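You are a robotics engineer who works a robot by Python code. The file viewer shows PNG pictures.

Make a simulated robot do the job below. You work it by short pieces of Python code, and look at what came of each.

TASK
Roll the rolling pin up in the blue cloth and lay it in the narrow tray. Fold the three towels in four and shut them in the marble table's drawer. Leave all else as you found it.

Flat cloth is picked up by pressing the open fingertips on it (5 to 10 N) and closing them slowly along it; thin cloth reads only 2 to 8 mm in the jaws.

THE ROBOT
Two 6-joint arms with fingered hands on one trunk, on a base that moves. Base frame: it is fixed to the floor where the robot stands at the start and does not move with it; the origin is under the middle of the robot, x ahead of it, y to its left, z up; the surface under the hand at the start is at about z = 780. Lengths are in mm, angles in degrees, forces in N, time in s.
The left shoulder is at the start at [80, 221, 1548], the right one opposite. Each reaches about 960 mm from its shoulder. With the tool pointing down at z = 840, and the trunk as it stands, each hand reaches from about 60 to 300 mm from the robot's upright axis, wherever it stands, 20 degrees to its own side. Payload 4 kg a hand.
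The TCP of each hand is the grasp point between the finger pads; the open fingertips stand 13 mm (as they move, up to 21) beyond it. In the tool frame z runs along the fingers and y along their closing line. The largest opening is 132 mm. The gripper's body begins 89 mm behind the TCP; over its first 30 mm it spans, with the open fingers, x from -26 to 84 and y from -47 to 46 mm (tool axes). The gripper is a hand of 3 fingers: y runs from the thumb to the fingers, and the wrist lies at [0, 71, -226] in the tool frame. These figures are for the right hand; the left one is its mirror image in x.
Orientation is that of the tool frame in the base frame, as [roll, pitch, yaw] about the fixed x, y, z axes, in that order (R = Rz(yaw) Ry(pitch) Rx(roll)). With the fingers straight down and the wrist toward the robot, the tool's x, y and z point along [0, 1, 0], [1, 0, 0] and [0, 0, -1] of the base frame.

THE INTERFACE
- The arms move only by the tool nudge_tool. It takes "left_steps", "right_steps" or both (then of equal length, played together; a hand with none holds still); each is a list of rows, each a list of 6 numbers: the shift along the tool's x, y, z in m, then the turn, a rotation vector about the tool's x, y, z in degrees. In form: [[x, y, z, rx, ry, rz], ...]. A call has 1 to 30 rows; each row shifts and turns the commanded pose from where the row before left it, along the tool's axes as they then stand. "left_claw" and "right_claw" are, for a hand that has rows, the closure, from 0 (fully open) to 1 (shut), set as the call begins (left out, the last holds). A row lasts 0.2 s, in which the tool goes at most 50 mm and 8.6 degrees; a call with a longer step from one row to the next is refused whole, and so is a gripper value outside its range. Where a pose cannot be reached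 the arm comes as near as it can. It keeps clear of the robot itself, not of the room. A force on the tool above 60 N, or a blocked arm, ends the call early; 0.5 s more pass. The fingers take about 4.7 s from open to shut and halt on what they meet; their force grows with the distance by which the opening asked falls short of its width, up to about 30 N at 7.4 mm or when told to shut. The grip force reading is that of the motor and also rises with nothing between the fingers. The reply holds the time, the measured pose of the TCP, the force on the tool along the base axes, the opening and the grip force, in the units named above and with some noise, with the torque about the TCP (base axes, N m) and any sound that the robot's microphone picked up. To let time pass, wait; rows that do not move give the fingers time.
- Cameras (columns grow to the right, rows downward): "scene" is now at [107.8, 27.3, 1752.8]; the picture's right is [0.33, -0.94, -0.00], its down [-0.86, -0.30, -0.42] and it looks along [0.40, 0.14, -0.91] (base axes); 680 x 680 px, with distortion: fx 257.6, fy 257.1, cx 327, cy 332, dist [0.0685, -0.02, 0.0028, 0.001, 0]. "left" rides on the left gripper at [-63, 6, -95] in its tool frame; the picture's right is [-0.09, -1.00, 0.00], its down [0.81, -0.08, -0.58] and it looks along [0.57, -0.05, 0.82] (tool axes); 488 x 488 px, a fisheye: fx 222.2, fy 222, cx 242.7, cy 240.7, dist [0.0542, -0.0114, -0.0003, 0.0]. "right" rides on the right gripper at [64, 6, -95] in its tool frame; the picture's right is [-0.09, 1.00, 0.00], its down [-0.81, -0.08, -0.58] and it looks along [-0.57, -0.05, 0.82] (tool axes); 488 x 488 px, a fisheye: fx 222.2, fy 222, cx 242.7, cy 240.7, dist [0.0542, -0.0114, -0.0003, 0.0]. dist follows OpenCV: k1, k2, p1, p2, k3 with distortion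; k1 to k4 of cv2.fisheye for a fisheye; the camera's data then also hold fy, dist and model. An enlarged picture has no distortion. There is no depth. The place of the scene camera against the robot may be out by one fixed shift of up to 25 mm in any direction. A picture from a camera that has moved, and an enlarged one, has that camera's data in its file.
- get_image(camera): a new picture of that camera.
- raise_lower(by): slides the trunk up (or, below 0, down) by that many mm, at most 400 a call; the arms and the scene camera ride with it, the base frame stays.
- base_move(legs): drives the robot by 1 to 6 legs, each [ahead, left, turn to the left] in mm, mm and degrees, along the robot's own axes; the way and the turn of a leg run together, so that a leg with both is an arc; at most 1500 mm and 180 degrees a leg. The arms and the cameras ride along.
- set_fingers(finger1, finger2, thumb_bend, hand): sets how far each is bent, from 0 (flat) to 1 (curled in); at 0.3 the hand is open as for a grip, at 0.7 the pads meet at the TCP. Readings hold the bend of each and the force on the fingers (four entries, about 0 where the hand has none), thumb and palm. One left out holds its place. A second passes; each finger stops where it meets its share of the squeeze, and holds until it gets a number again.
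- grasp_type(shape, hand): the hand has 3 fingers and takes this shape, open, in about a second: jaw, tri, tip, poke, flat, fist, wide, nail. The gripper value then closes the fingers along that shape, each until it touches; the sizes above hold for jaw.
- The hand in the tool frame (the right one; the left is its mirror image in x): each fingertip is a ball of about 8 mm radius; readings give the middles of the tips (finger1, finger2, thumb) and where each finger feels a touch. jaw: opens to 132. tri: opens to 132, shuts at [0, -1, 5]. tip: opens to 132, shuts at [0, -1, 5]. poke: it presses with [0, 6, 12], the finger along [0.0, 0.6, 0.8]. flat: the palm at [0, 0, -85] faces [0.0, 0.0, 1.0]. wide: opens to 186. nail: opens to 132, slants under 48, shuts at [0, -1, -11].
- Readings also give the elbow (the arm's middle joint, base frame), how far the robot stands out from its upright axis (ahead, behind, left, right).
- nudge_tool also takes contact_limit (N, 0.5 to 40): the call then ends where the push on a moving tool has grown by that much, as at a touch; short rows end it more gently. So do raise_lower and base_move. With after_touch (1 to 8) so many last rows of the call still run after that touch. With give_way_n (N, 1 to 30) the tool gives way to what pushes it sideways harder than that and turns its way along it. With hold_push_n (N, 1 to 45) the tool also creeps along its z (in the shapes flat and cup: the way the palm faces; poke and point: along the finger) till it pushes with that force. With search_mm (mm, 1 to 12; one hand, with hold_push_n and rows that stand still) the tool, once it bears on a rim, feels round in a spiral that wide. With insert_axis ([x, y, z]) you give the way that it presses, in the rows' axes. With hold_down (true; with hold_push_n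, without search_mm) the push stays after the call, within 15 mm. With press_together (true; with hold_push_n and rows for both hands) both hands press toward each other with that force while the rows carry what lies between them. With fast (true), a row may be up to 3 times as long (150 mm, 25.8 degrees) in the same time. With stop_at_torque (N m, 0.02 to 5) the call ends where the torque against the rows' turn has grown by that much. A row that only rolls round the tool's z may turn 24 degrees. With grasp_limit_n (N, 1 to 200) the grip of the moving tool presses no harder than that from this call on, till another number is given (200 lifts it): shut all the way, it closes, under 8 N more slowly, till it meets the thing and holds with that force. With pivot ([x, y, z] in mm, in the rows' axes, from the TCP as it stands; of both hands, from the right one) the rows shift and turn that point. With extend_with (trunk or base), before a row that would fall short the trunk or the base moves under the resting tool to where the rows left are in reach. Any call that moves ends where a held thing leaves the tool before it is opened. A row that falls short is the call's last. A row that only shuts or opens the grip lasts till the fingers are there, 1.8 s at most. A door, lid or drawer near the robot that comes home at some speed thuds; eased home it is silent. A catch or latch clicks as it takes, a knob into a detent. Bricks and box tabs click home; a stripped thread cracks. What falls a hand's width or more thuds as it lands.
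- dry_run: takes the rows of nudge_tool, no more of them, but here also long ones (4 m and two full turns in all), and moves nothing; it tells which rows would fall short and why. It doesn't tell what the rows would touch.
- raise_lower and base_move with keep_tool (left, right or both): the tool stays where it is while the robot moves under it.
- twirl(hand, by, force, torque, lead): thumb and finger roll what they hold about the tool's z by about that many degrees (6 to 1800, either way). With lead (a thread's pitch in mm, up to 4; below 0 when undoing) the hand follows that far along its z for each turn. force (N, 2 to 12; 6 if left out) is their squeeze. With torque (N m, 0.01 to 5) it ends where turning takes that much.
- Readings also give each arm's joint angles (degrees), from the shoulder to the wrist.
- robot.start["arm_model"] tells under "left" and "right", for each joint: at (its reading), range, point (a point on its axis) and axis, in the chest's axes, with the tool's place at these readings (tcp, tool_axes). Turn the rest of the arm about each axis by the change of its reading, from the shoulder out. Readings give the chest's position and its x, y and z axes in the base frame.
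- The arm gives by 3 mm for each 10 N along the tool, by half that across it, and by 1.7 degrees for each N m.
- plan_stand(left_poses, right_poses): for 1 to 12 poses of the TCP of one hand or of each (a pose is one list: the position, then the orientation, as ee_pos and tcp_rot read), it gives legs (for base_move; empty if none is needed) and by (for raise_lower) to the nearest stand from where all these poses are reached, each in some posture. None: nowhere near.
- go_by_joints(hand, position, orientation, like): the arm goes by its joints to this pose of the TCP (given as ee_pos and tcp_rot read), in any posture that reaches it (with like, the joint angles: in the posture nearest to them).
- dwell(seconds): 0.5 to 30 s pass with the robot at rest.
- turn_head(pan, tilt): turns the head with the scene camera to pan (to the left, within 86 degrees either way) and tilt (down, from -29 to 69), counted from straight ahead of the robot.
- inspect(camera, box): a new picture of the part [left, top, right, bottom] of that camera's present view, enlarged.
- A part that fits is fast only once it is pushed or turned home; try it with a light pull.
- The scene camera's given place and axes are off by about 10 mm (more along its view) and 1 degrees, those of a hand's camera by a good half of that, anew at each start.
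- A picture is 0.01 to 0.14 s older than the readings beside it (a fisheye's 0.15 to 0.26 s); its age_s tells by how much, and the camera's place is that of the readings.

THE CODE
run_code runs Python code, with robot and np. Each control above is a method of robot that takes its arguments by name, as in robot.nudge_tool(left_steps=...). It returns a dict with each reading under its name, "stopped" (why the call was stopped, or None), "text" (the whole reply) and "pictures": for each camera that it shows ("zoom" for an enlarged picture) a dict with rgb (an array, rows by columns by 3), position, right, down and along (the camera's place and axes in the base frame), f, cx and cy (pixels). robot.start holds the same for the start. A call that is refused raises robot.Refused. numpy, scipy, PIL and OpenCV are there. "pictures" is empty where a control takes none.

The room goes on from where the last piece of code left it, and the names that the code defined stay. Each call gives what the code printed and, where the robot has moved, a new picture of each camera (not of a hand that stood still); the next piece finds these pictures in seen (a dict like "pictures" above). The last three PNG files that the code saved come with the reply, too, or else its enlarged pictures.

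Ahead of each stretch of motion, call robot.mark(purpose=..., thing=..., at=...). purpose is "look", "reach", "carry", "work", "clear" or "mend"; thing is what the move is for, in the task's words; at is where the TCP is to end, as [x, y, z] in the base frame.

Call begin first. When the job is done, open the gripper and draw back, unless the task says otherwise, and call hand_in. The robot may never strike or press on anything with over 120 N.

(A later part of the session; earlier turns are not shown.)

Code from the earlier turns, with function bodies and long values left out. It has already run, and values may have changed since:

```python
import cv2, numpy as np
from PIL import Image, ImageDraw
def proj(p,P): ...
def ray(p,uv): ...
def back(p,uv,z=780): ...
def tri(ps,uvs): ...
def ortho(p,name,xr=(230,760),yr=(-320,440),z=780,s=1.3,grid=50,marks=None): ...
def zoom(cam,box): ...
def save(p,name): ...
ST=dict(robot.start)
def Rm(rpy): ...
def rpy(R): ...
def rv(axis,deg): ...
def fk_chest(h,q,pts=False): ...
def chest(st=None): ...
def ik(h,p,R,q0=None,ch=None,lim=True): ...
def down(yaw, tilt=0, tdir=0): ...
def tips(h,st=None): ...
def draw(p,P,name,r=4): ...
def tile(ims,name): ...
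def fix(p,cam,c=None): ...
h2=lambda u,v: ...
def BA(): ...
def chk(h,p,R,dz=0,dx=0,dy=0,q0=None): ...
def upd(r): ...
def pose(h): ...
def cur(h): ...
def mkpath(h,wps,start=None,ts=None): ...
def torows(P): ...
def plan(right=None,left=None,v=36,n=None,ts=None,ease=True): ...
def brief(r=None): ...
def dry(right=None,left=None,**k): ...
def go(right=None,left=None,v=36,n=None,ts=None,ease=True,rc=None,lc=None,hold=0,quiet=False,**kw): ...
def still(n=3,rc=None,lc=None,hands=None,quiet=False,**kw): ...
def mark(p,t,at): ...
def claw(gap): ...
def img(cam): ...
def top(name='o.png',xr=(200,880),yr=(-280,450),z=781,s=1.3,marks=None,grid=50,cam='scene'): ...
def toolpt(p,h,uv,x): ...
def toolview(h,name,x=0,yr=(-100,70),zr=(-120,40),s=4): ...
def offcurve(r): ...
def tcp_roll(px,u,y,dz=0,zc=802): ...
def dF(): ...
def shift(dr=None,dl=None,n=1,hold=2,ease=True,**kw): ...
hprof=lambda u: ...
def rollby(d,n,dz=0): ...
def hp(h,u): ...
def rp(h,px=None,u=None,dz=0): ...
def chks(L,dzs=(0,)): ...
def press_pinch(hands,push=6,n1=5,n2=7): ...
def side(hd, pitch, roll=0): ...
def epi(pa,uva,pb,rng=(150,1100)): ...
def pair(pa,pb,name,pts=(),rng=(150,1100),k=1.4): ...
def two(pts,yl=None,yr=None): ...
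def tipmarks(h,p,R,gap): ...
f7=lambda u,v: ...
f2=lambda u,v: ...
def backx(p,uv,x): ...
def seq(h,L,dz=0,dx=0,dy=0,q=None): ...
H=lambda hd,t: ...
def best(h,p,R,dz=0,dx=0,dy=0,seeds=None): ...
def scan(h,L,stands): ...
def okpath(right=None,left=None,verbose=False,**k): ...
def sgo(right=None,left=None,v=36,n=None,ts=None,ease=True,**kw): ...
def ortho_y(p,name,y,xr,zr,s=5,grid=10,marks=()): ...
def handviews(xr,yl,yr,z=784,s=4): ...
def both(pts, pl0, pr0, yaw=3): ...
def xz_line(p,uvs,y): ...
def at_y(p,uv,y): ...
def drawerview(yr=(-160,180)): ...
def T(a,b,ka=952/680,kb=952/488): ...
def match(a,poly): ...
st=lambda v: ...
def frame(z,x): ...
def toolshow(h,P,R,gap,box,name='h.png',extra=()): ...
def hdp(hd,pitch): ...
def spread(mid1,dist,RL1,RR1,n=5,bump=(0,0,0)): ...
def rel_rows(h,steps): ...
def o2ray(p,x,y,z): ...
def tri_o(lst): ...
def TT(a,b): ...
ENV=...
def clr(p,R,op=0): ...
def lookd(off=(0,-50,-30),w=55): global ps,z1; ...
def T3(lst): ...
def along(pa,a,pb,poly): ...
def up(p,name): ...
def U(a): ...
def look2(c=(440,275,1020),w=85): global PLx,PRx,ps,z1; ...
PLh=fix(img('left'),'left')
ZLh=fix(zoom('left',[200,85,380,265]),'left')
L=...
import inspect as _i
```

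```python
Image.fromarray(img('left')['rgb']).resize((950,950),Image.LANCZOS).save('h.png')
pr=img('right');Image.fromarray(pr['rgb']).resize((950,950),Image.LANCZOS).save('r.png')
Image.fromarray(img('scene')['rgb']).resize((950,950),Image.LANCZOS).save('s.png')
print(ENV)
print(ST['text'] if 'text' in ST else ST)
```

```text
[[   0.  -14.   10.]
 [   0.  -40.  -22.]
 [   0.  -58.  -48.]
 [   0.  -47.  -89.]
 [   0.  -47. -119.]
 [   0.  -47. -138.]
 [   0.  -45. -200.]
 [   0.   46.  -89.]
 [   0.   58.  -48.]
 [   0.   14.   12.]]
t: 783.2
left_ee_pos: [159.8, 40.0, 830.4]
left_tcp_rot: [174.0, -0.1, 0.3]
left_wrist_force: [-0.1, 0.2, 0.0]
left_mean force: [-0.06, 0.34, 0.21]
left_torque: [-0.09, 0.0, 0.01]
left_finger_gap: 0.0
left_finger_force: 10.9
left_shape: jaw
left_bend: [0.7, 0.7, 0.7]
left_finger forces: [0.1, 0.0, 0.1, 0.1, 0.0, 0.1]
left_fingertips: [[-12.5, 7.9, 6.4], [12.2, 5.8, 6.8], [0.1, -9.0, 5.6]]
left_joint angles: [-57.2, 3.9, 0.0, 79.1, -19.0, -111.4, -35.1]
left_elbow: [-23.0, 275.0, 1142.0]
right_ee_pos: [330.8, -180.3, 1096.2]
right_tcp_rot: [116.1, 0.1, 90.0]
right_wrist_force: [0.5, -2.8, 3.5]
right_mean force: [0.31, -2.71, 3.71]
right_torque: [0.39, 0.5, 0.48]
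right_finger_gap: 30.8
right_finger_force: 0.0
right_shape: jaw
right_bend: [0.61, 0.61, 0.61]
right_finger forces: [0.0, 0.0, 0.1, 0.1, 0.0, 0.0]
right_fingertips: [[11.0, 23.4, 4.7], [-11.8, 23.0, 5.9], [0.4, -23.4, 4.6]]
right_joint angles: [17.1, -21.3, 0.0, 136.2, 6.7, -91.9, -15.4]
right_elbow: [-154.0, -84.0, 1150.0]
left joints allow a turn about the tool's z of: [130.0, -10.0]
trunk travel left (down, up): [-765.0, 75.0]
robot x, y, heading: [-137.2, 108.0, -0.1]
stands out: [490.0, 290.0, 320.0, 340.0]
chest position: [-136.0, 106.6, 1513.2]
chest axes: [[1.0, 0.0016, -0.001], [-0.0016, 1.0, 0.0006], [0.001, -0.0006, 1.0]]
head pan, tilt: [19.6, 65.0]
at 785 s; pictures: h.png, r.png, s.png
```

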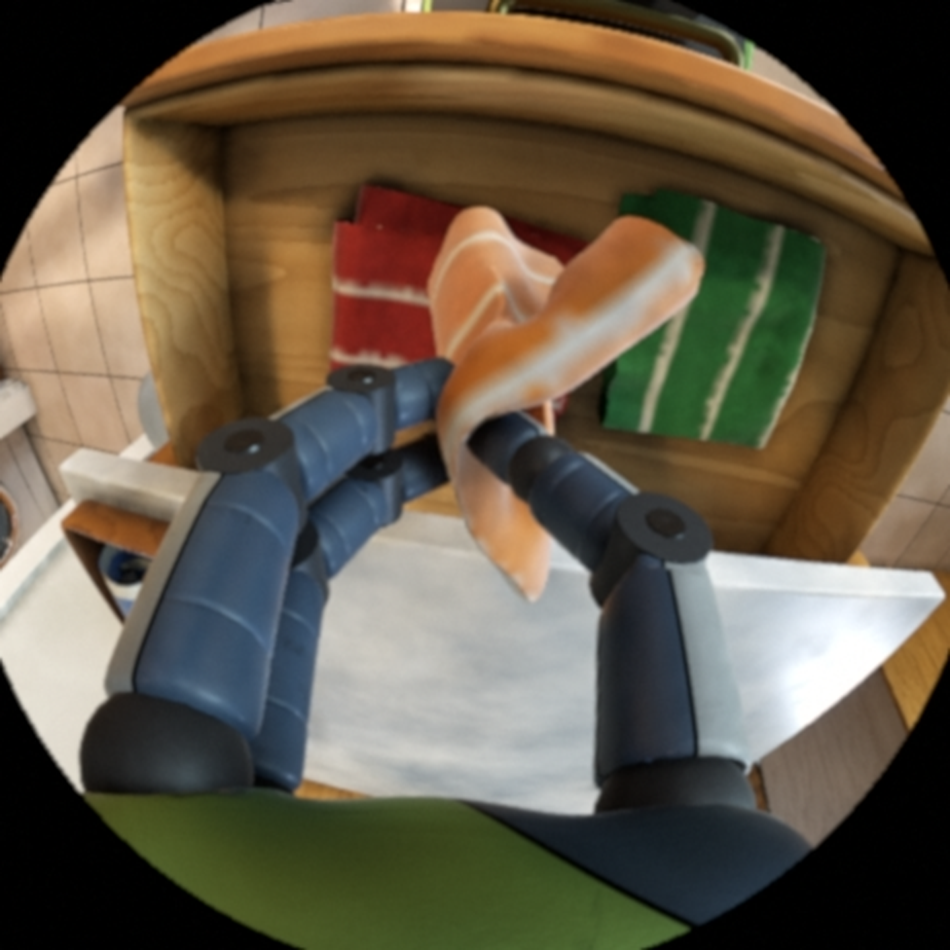

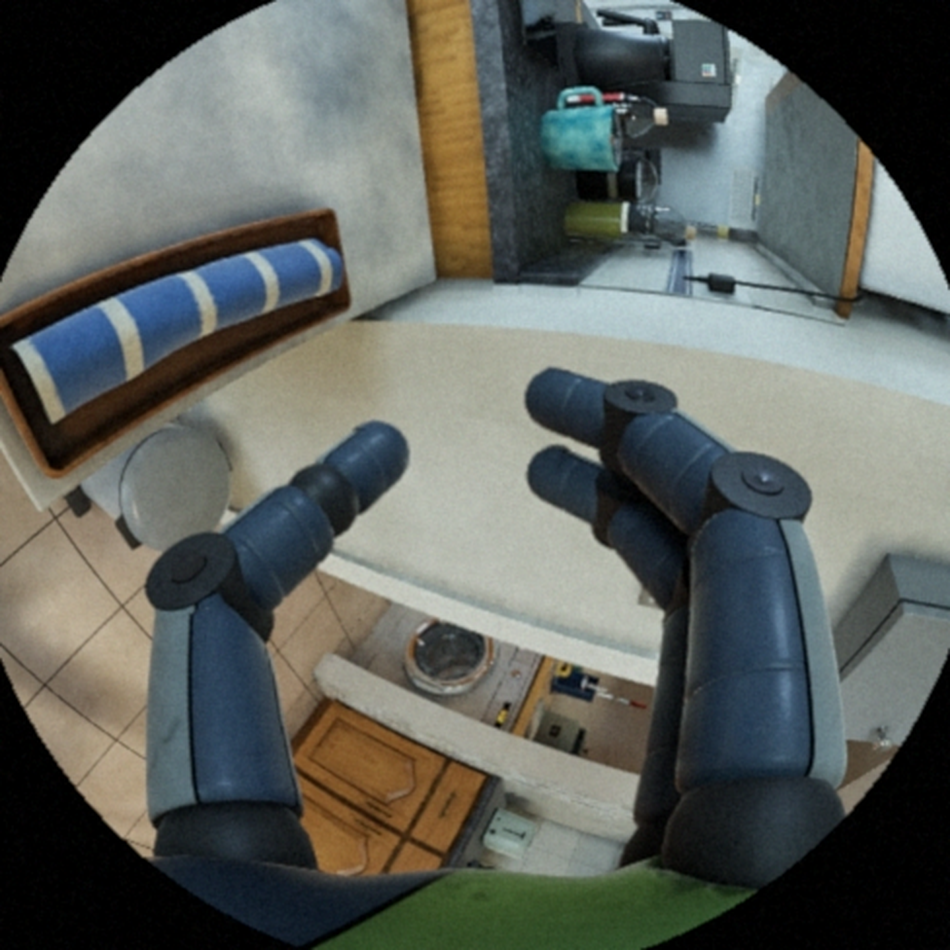

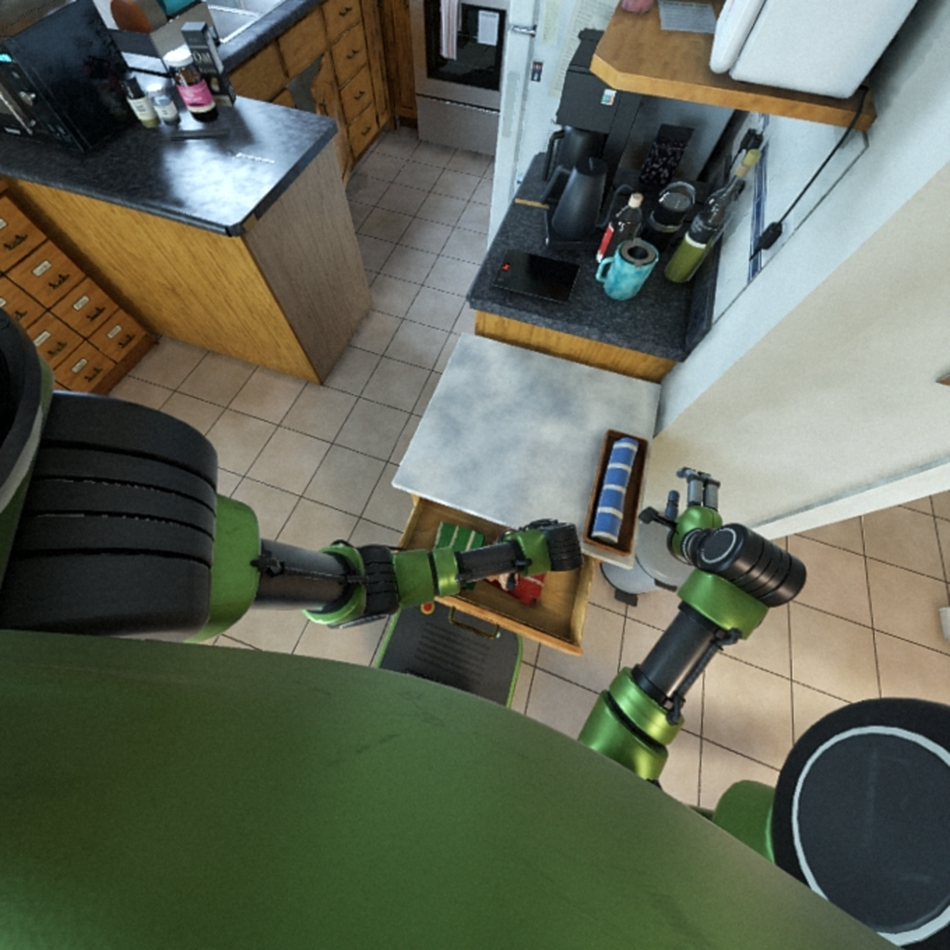

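```python
zz=zoom('left',[190,80,400,290]);Image.fromarray(zz['rgb']).resize((950,950),Image.LANCZOS).save('h.png')
ps=fix(img('scene'),'scene');u=proj(ps,[[130,40,760]])[0];w=36
z1=fix(zoom('scene',[int(u[0]-w),int(u[1]-w),int(u[0]+w),int(u[1]+w)]),'scene');Image.fromarray(z1['rgb']).resize((950,950),Image.LANCZOS).save('z.png')
```

```text
at 785 s; pictures: h.png, z.png
```

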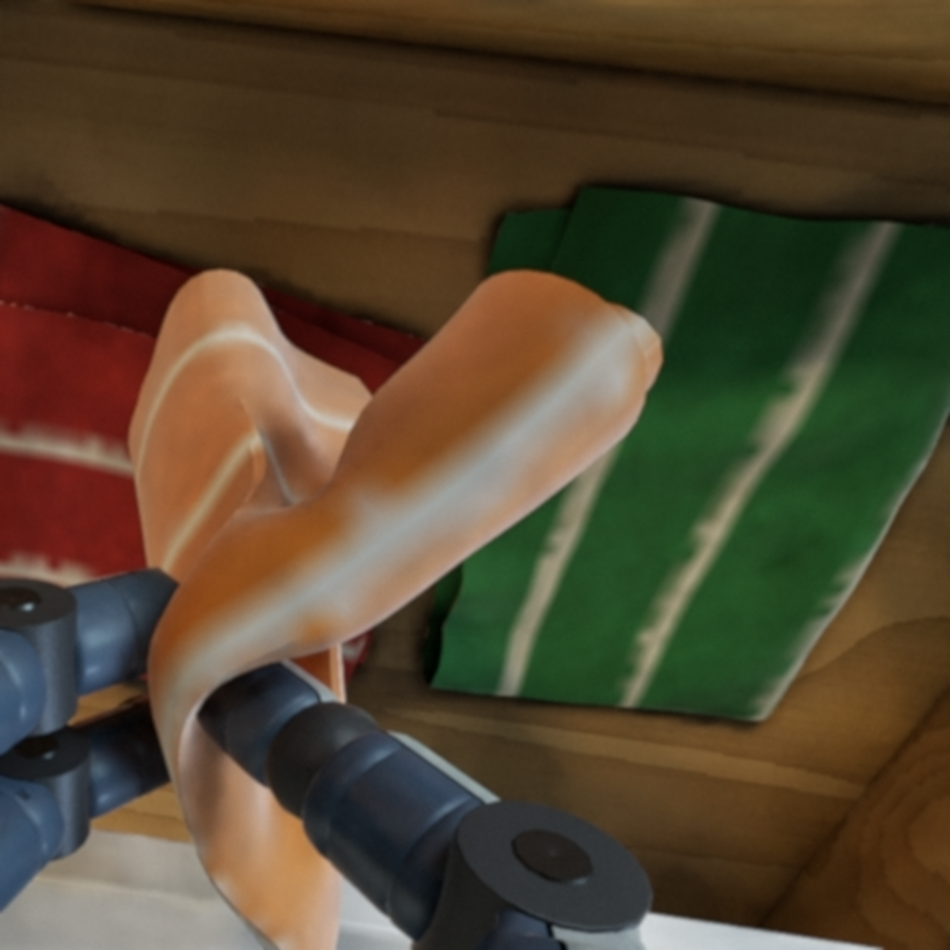

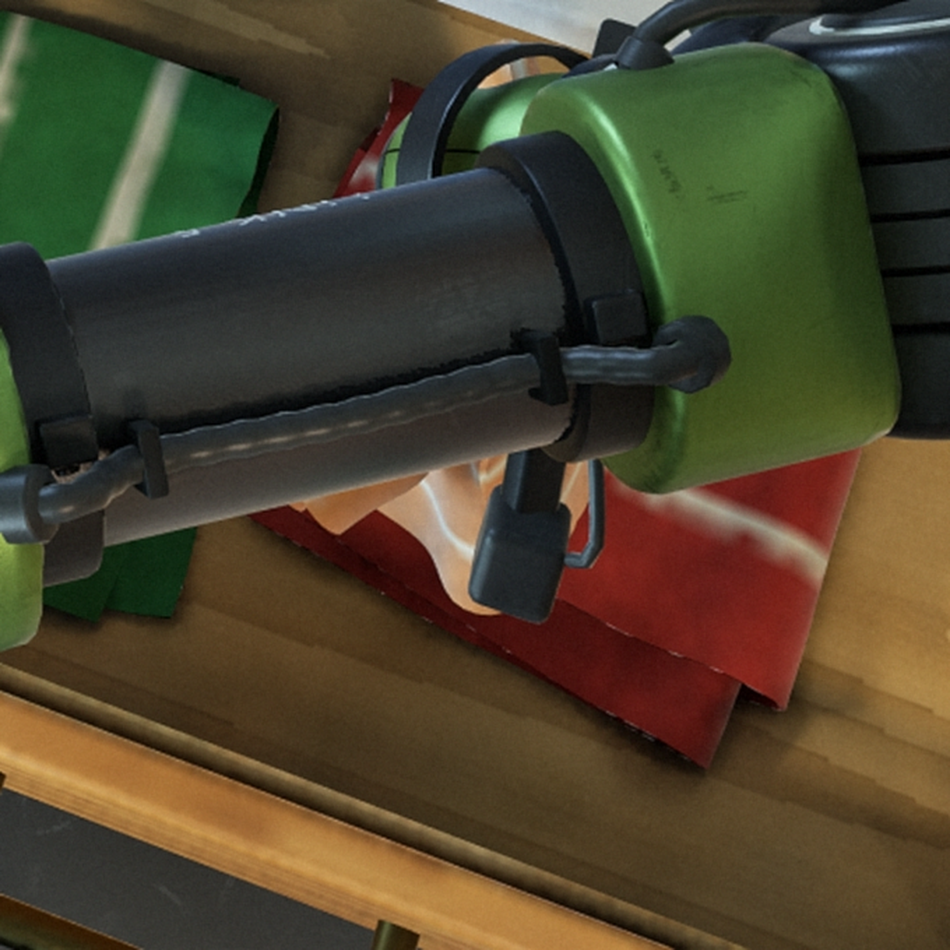

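```python
W=[((148,-30,826),8),((146,-64,806),14),((150,-45,776),26),((156,15,735),42),((160,90,704),50),((159,165,694),42)]
for p,t in W: print(p,t,clr(p,H(-90,t)))
mark('carry','orange towel',[159,165,694])
r=sgo(left=[(np.array(p,float),H(-90,t)) for p,t in W],v=26,hold=1)
lookd((0,-60,-30),50)
```

```text
(148, -30, 826) 8 (np.float64(315.8), np.float64(164.1))
(146, -64, 806) 14 (np.float64(335.4), np.float64(142.9))
(150, -45, 776) 26 (np.float64(300.0), np.float64(110.9))
(156, 15, 735) 42 (np.float64(180.1), np.float64(68.2))
(160, 90, 704) 50 (np.float64(75.6), np.float64(36.8))
(159, 165, 694) 42 (np.float64(38.8), np.float64(27.2))
R [330.6, -179.7, 1096.5] [116.1, 0.1, 89.9] F [0.0, -2.7, 3.6] gap 30.8 ff 0.0 q [17, -21, 136, 7, -92, -15]
L [159.4, 165.9, 693.6] [137.9, 0.0, -0.3] F [-0.4, -0.5, 0.7] gap 0.0 ff 11.2 q [-16, -10, 65, 2, -54, -75]
t 789.5 base [-137.2, 108.0, -0.1] chest z 1513.2 ["left joints allow a turn about the tool's z of: [50.0, -100.0]"]
at 789 s; pictures: scene, left, z.png, h.png
```

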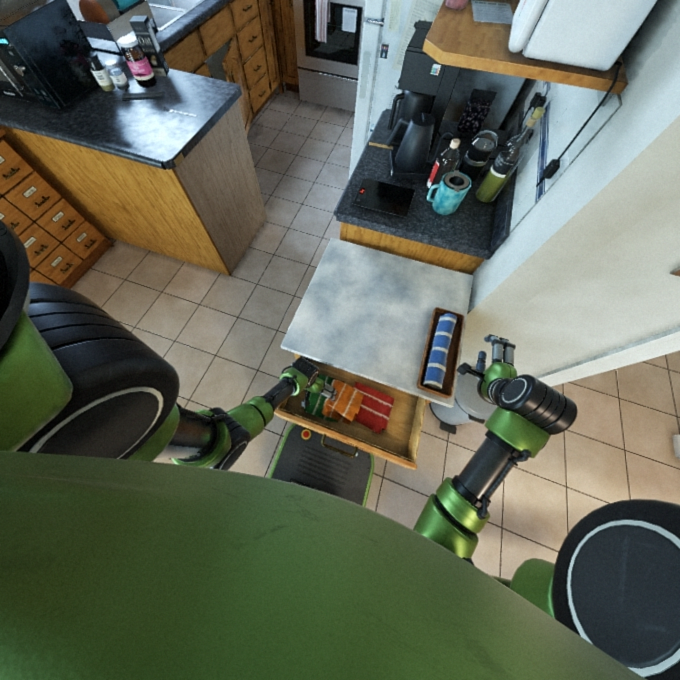

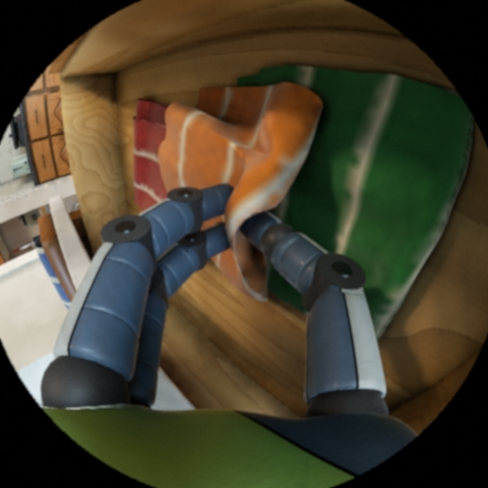

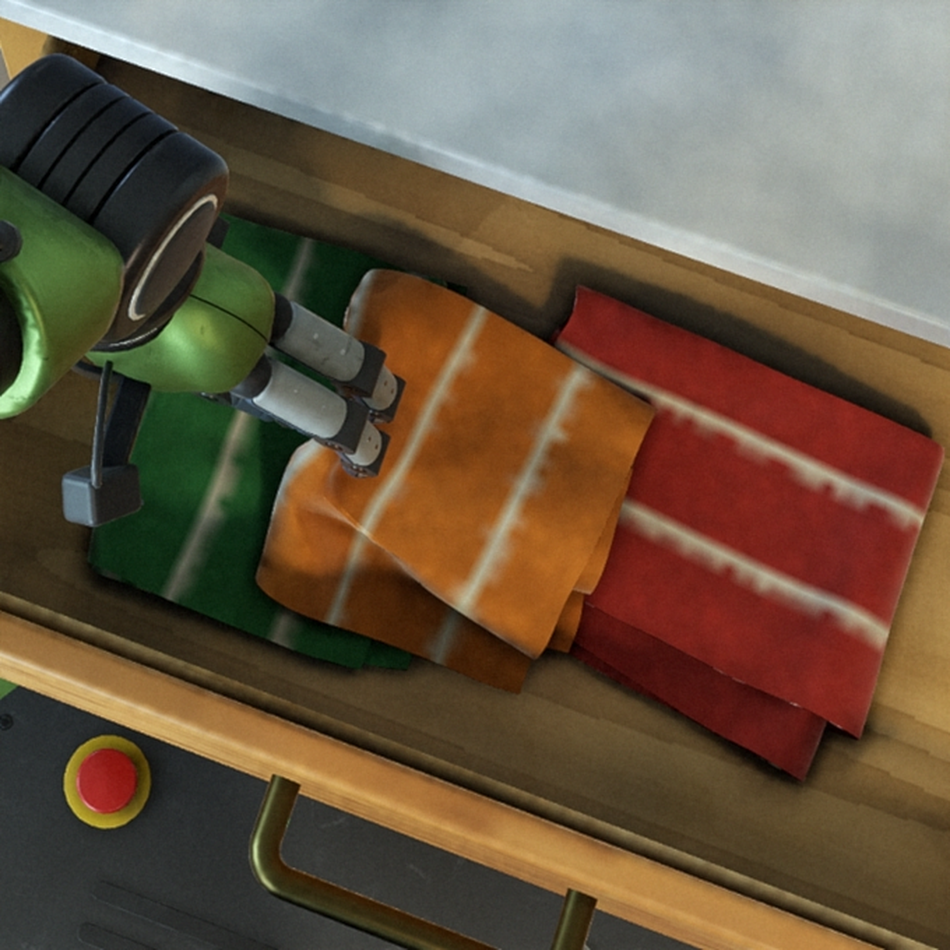

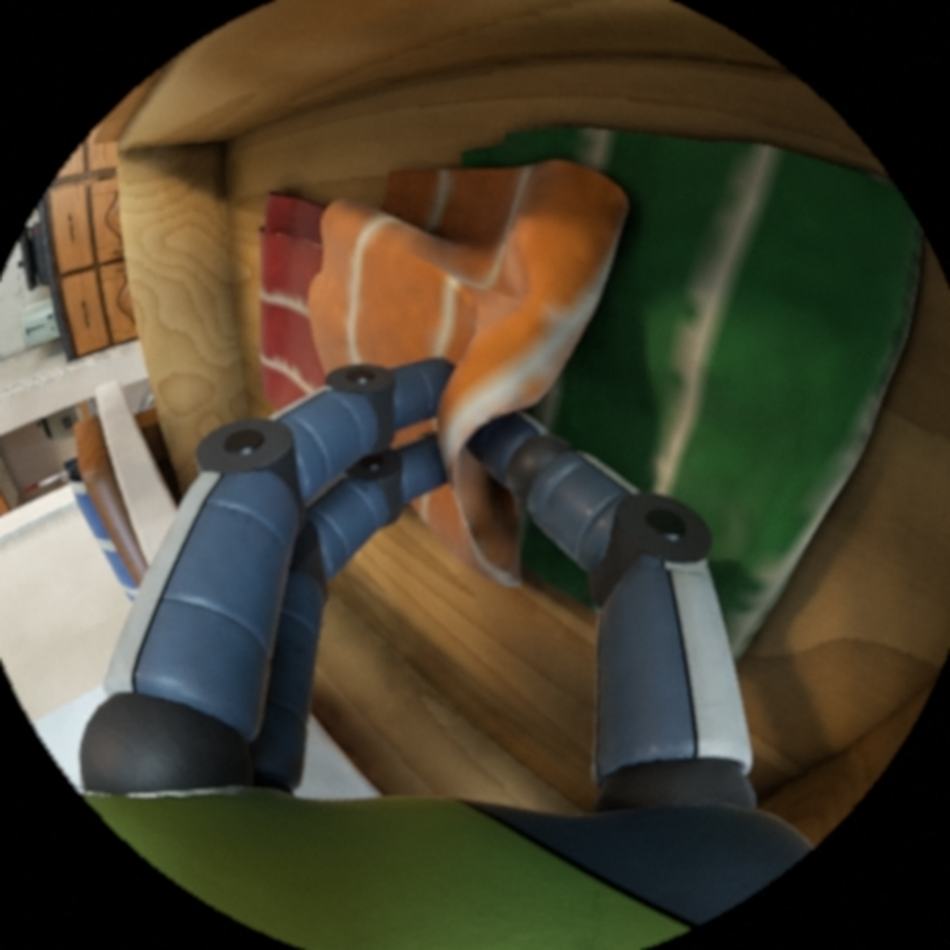

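```python
zl=fix(zoom('left',[130,50,330,250]),'left');Image.fromarray(zl['rgb']).resize((950,950),Image.LANCZOS).save('h.png')
ps=fix(img('scene'),'scene');u=proj(ps,[[140,100,670]])[0];w=26
z1=fix(zoom('scene',[int(u[0]-w),int(u[1]-w),int(u[0]+w),int(u[1]+w)]),'scene');Image.fromarray(z1['rgb']).resize((950,950),Image.LANCZOS).save('z.png')
p=top('o.png',xr=(30,280),yr=(-100,280),z=668,s=3.4,grid=25)
```

```text
at 789 s; pictures: h.png, z.png, o.png
```

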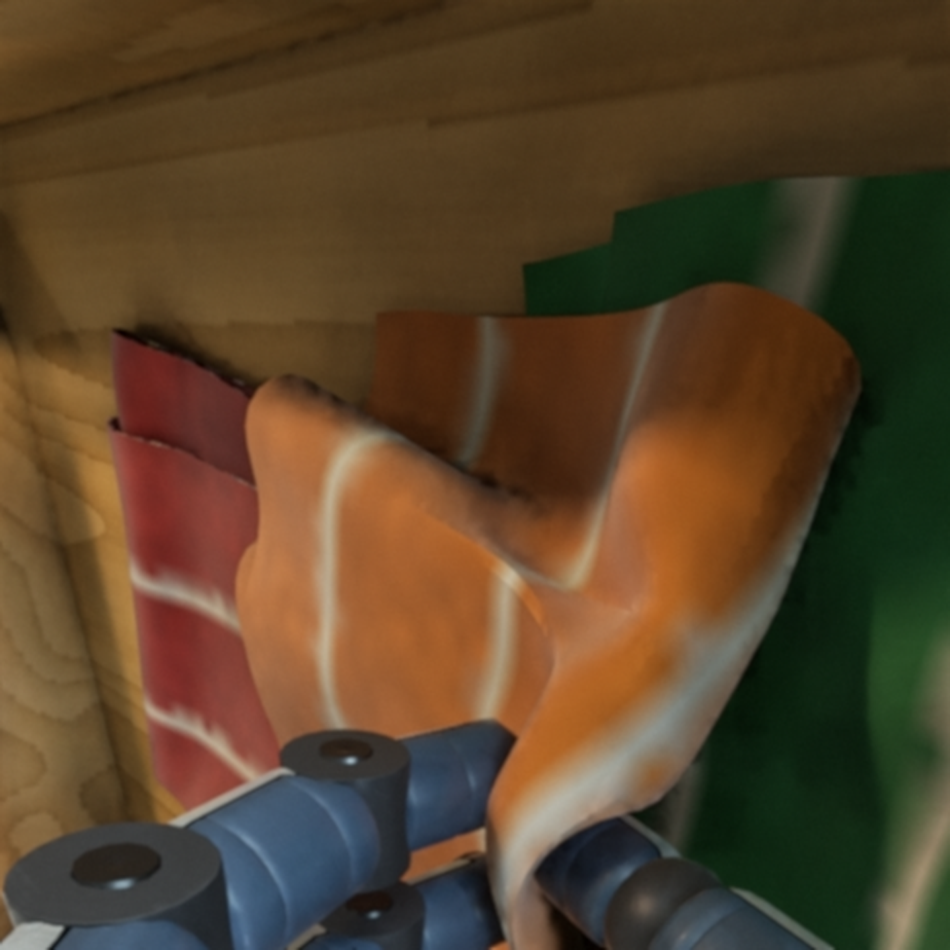

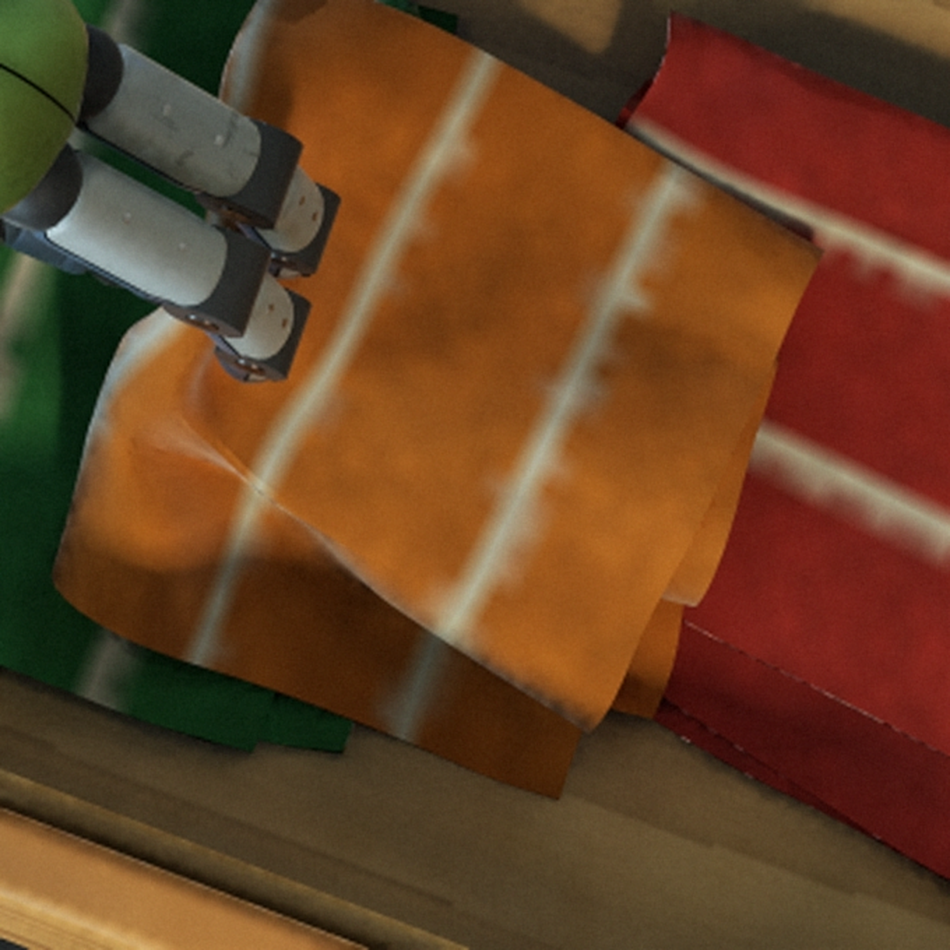

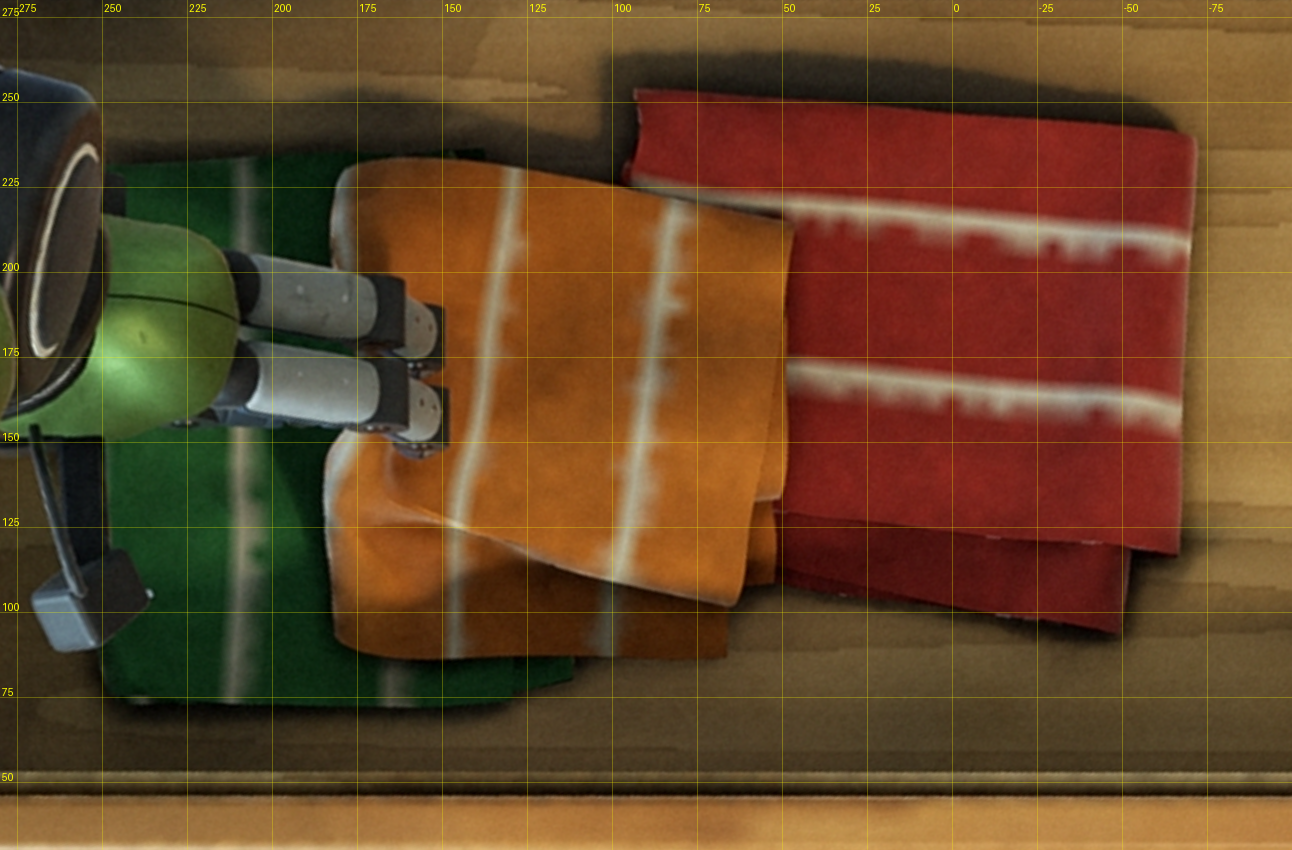

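```python
import linecache
print(sgo.__code__.co_filename, top.__code__.co_filename)
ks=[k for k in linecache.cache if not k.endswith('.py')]
print(len(ks),ks[:3],ks[-5:])
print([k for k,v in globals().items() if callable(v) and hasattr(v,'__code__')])
```

```text
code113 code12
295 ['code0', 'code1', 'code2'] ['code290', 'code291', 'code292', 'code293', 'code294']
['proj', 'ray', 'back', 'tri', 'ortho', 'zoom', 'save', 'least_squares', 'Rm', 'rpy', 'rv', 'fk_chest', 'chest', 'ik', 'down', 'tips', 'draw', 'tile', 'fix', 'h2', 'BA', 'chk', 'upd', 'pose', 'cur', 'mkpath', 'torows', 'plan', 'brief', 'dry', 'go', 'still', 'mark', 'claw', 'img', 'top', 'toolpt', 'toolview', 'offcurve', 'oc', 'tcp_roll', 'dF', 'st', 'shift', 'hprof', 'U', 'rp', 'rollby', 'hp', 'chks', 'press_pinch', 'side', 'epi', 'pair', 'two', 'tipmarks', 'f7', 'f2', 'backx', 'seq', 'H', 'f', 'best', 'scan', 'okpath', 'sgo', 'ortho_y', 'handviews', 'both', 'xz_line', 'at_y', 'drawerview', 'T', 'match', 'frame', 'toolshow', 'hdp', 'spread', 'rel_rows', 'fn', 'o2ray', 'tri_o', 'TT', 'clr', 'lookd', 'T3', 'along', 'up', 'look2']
at 789 s; pictures: none, as the robot has not moved
```

```python
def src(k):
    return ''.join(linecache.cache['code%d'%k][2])
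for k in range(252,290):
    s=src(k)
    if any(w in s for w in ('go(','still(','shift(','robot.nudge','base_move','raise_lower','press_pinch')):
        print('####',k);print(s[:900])
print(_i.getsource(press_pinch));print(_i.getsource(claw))
```

```text
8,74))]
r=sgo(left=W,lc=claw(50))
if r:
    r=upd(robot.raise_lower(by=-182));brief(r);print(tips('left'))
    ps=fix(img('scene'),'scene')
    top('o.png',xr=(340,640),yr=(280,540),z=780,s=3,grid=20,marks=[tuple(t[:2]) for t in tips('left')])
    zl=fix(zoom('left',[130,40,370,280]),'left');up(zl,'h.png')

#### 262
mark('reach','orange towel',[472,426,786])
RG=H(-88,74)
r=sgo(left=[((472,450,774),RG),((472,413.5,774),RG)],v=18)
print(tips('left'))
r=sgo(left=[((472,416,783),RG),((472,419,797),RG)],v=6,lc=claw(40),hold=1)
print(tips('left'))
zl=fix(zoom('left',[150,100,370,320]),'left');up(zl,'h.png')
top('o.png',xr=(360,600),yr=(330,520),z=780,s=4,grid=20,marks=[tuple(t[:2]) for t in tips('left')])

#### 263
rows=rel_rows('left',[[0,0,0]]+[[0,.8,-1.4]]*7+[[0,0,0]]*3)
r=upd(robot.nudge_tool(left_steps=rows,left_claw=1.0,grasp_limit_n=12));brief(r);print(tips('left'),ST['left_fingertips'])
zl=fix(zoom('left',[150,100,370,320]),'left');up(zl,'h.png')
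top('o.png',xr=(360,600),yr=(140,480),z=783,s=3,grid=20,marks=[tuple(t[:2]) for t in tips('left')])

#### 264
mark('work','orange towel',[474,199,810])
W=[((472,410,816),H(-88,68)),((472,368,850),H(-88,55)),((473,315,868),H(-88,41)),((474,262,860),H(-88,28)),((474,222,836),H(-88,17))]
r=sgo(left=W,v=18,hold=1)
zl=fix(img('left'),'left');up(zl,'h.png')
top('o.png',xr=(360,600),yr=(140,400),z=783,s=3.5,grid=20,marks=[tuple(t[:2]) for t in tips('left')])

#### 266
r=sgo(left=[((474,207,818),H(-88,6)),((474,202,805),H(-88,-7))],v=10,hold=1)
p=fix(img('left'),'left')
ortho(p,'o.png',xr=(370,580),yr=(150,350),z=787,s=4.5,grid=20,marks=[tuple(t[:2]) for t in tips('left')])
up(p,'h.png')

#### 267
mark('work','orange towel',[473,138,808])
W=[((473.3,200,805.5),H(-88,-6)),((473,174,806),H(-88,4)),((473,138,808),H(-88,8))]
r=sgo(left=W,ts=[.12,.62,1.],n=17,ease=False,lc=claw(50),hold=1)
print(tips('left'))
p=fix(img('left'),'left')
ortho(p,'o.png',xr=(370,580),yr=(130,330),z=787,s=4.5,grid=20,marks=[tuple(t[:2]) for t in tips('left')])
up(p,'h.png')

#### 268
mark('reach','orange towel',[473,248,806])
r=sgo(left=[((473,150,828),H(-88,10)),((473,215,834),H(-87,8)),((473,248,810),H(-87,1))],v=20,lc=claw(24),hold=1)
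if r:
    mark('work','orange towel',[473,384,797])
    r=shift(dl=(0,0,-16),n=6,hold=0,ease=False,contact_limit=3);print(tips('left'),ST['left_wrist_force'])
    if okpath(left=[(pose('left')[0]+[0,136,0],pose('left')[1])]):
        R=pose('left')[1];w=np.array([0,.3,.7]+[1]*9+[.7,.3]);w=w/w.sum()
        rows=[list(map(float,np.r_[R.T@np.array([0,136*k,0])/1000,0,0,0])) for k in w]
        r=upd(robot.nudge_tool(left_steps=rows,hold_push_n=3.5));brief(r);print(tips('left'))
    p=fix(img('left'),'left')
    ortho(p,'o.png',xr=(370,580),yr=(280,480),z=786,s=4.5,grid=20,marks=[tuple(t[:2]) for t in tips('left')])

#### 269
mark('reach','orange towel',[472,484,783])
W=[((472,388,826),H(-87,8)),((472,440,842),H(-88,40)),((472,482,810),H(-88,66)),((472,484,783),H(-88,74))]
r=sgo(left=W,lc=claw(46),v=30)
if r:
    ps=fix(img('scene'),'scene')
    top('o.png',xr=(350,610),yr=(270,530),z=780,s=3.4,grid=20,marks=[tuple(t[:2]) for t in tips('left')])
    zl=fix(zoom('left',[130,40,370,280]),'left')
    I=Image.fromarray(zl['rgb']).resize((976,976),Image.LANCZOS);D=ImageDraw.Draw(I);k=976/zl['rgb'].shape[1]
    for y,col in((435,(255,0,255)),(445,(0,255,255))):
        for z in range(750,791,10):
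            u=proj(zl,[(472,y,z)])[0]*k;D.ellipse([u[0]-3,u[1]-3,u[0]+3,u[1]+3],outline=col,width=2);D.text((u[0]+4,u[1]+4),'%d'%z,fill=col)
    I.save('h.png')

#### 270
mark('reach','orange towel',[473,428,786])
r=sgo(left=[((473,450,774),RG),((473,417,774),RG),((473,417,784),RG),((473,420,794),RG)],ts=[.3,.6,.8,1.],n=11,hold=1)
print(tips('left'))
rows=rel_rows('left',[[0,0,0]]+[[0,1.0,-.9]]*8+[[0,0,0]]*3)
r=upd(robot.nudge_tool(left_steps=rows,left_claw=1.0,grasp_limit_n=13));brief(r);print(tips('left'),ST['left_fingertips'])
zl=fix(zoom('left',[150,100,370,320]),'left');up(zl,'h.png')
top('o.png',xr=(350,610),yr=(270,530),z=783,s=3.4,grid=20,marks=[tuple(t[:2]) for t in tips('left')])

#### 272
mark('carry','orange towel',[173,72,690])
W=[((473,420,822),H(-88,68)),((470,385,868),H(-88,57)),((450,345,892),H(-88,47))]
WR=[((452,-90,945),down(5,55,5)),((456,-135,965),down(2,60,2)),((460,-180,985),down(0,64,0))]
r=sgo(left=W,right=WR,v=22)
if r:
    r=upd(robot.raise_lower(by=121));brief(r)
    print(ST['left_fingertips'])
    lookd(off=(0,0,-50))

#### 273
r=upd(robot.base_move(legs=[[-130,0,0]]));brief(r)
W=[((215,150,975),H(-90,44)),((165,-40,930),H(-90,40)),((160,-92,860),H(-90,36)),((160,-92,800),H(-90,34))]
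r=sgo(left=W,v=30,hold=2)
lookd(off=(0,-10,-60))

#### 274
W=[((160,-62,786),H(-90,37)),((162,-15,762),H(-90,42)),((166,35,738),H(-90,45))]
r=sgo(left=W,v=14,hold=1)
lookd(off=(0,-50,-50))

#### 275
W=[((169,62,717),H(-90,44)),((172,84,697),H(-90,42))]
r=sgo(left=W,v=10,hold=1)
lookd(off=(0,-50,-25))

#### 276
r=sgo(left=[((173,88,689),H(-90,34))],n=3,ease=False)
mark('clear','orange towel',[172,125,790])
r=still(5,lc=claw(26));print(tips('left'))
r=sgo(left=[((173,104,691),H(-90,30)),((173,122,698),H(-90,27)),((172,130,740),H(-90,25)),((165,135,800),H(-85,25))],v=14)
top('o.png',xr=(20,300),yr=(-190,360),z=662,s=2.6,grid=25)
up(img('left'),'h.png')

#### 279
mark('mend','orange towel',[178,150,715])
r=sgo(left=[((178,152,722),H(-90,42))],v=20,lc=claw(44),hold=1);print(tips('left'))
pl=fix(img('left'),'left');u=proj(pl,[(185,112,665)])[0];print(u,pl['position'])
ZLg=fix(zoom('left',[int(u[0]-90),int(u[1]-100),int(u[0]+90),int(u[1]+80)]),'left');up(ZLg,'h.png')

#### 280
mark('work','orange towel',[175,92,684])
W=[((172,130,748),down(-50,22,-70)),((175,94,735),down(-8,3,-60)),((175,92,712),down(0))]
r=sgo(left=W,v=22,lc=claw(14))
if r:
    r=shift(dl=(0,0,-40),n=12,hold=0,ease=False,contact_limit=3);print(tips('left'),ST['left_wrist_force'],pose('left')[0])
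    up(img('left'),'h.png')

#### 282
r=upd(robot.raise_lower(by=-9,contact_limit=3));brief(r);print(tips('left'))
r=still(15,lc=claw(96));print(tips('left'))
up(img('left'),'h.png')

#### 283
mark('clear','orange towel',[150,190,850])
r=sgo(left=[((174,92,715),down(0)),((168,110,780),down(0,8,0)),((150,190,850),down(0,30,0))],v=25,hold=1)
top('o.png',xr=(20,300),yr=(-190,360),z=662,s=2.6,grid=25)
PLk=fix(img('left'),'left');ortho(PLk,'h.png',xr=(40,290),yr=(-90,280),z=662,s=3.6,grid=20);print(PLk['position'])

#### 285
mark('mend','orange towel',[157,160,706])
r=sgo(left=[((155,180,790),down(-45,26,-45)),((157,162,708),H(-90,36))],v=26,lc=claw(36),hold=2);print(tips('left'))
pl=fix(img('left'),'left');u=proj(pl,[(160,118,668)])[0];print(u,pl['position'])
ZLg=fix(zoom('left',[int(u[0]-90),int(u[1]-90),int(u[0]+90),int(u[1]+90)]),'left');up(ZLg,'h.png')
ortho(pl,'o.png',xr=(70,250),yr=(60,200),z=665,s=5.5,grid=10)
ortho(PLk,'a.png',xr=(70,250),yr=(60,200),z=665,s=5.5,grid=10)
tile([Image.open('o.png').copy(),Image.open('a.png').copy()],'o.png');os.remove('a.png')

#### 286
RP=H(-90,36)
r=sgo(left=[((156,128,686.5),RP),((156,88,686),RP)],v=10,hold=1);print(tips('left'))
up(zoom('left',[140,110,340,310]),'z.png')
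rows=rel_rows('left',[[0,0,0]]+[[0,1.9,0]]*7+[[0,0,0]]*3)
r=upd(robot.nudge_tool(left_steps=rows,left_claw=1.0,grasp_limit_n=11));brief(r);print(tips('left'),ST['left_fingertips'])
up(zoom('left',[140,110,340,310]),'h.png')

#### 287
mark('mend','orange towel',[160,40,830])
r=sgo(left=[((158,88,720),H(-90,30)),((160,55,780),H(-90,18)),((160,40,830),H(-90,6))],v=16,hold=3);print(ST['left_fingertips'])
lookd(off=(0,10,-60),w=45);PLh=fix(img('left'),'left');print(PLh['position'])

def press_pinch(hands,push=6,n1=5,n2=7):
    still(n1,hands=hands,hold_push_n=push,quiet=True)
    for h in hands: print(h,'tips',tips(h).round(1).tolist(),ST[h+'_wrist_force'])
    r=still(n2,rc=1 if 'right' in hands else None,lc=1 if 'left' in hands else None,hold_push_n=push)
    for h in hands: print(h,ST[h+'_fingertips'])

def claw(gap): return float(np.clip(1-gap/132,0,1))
at 789 s; pictures: none, as the robot has not moved
```

```python
def SP(h,t,s=22): return down(0,t,0)@rv([0,1,0],-s if h=='left' else s)
print(SP('left',70)@[0,71,-226],SP('right',70)@[0,71,-226])
LL={'start':((430,75,900),H(0,30)),'mid':((330,75,826),H(0,60)),'edge':((238,75,792),H(0,68)),'end':((238,140,792),SP('left',68)),'hang':((215,85,860),SP('left',30)),'fin':((125,85,684),SP('left',24)),'shut0':((-20,82,688),down(0,66,0)),'shut1':((225,82,688),down(0,66,0))}
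RR={'end':((238,10,792),SP('right',68)),'hang':((215,-45,860),SP('right',30)),'fin':((125,-45,684),SP('right',24))}
sts=[(0,0,0),(-60,0,0),(-60,-110,0),(-110,-110,0)]
scan('left',LL,sts);scan('right',RR,sts)
```

```text
[-172.6   84.7  138.4] [-172.6  -84.7  138.4]
stand dz,dx,dy (0, 0, 0)
   start  [-30.  20.  69.   5. -98.  30.] 0
   mid    [-48.  -2.  75. -17. -60.  55.] 0
   edge   [-66.  -7.  69. -32. -54.  83.] 0
   end    [-38. -22.  79.  -4. -27.  23.] 0
   hang   [-34. -15. 100.  21. -86.  20.] 0
   fin    [-44.  -9.  63.  29. -58.  15.] 0
   shut0  [  61.  -42.   42.  111.  -24. -172.] 27
   shut1  [-67.  16.  12. -56. -29. 116.] 0
stand dz,dx,dy (-60, 0, 0)
   start  [ -30.   20.   79.    5. -108.   31.] 0
   mid    [-48.  -5.  88. -15. -70.  51.] 0
   edge   [-66. -12.  85. -28. -64.  76.] 0
   end    [-38. -27.  94.  -3. -37.  22.] 0
   hang   [-34. -15. 111.  21. -95.  23.] 0
   fin    [-44. -16.  81.  27. -68.  21.] 0
   shut0  [  61.  -51.   55.  111.  -24. -171.] 0
   shut1  [-67.  -4.  57. -33. -48.  87.] 0
stand dz,dx,dy (-60, -110, 0)
   start  [-25.  39.  48.   4. -96.  25.] 0
   mid    [-37.   8.  73. -13. -66.  40.] 0
   edge   [-48.  -2.  76. -25. -56.  59.] 0
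   end    [-23. -14.  85.   9. -42.  -0.] 0
   hang   [-25.  -1.  97.  21. -99.  15.] 0
   fin    [-30.  -3.  69.  24. -75.  10.] 0
   shut0  [-97.  -7.  61. -30. -61. 113.] 0
   shut1  [-49.   7.  45. -32. -38.  71.] 0
stand dz,dx,dy (-110, -110, 0)
   start  [ -25.   38.   58.    4. -105.   26.] 0
   mid    [-37.   7.  84. -12. -74.  38.] 0
   edge   [-48.  -5.  87. -23. -64.  55.] 0
   end    [-23. -16.  96.   8. -50.   2.] 0
   hang   [ -25.   -0.  105.   21. -107.   18.] 0
   fin    [-30.  -6.  82.  24. -83.  14.] 0
   shut0  [-96. -12.  76. -28. -69. 108.] 0
   shut1  [-49.  -0.  64. -26. -49.  63.] 0
stand dz,dx,dy (0, 0, 0)
   end    [-17. -25.  81.  19. -28. -16.] 0
   hang   [  4. -22. 106.  16. -97. -17.] 0
   fin    [  6. -18.  70.  16. -72. -25.] 0
stand dz,dx,dy (-60, 0, 0)
   end    [-17. -31.  96.  15. -37. -11.] 0
   hang   [   4.  -23.  117.   16. -106.  -14.] 0
   fin    [  6. -24.  87.  15. -82. -22.] 0
stand dz,dx,dy (-60, -110, 0)
   end    [ -9. -16.  87.  18. -45. -19.] 0
   hang   [   3.   -6.  102.   17. -108.  -12.] 0
   fin    [  3.  -9.  75.  16. -85. -19.] 0
stand dz,dx,dy (-110, -110, 0)
   end    [ -9. -19.  98.  16. -52. -16.] 0
   hang   [   3.   -6.  110.   18. -115.   -9.] 5
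   fin    [  3. -13.  88.  16. -94. -17.] 0
at 789 s; pictures: none, as the robot has not moved
```

```python
mark('mend','orange towel',[236,75,794])
W=[((159,152,750),H(-90,36)),((165,135,850),H(-75,28)),((230,110,932),H(-40,24)),((350,85,952),H(-10,24)),((428,75,930),H(0,28))]
r=sgo(left=W,v=30)
if r:
    W=[((415,75,890),H(0,36)),((365,75,850),H(0,50)),((310,75,826),H(0,62)),((250,75,805),H(0,68)),((236,75,795),H(0,68))]
    WR=[((300,-172,1030),SP('right',65,5)),((265,-155,965),SP('right',66,10)),((232,-135,905),SP('right',67,16)),((208,-118,858),SP('right',68,21)),((205,-115,848),SP('right',68))]
    r=sgo(left=W,right=WR,v=22,hold=1)
    if r:
        top('o.png',xr=(150,420),yr=(-90,230),z=785,s=3.4,grid=20,marks=[tuple(t[:2]) for t in tips('left')])
        up(img('left'),'h.png');up(img('right'),'r.png')
```

```text
23 rows: left hand would fall short: row 13, 14, 15, 16 (row 13: joint 5 at its end (1 is at the shoulder); short by 9.0 mm and 3.0 degrees; another posture of the arm reaches the last pose; with extend_with the robot looks for a place from which the rows are in reach)
left fingertips at the last pose, as now bent (base frame): [[438.0, 62.0, 928.0], [437.0, 86.0, 926.0], [423.0, 74.0, 920.0]]
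NOT RUN
at 789 s; pictures: scene
```

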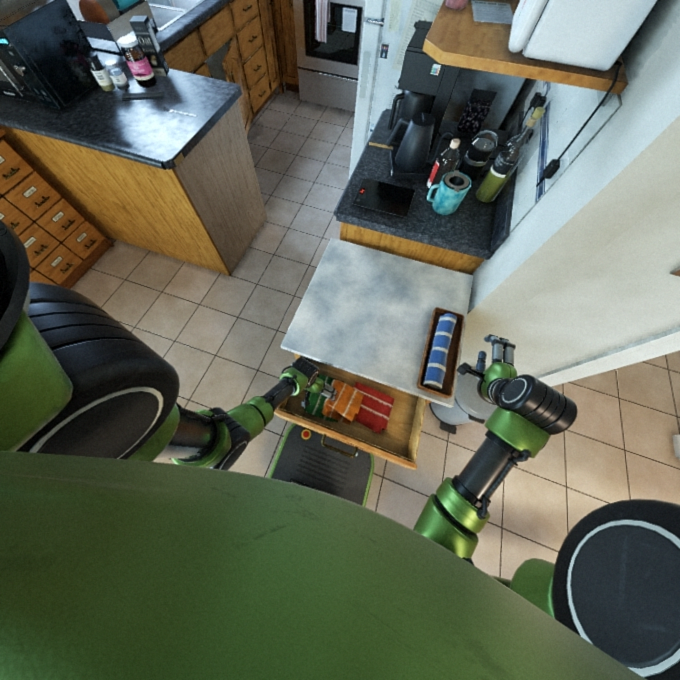

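```python
mark('mend','orange towel',[236,75,794])
W=[((159,152,750),H(-90,38)),((165,135,850),H(-75,35)),((230,110,932),H(-40,35)),((350,85,948),H(-10,35)),((428,75,928),H(0,35))]
r=sgo(left=W,v=30)
if r:
    W=[((415,75,890),H(0,40)),((365,75,850),H(0,51)),((310,75,826),H(0,62)),((250,75,805),H(0,68)),((236,75,795),H(0,68))]
    WR=[((300,-172,1030),SP('right',65,5)),((265,-155,965),SP('right',66,10)),((232,-135,905),SP('right',67,16)),((208,-118,858),SP('right',68,21)),((205,-115,848),SP('right',68))]
    r=sgo(left=W,right=WR,v=22,hold=1)
    if r:
        top('o.png',xr=(150,420),yr=(-90,230),z=785,s=3.4,grid=20,marks=[tuple(t[:2]) for t in tips('left')])
        up(img('left'),'h.png');up(img('right'),'r.png')
```

```text
R [330.9, -180.3, 1096.2] [116.2, 0.1, 90.0] F [0.1, -2.7, 3.4] gap 30.8 ff 0.0 q [17, -21, 136, 7, -92, -16]
L [427.9, 74.3, 928.3] [145.3, -0.2, 89.9] F [0.7, 0.7, 0.8] gap 0.0 ff 11.2 q [-32, 16, 79, 3, -99, 32]
t 794.3 base [-137.2, 108.0, -0.1] chest z 1513.2 ["left joints allow a turn about the tool's z of: [210.0, -130.0]"]
16 rows: right hand would fall short: row 2, 3, 4, 5, 6, 7, 8, 9, 10, 11, 12, 13, 14, 15, 16 (row 2: the arm would meet the robot's body; short by 9.0 mm and 1.0 degrees; no clear posture reaches the last pose from here; it does with the base 100.0 mm ahead and 0.0 to the left; it does with the tool turned by [8.0, -10.0, 8.0] degrees about the base axes; with extend_with the robot looks for a place from which the rows are in reach)
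left fingertips at the last pose, as now bent (base frame): [[245.0, 62.0, 798.0], [245.0, 86.0, 797.0], [239.0, 74.0, 784.0]]
right fingertips at the last pose, as now bent (base frame): [[214.0, -101.0, 869.0], [223.0, -123.0, 866.0], [200.0, -112.0, 824.0]]
NOT RUN
at 794 s; pictures: scene, left
```

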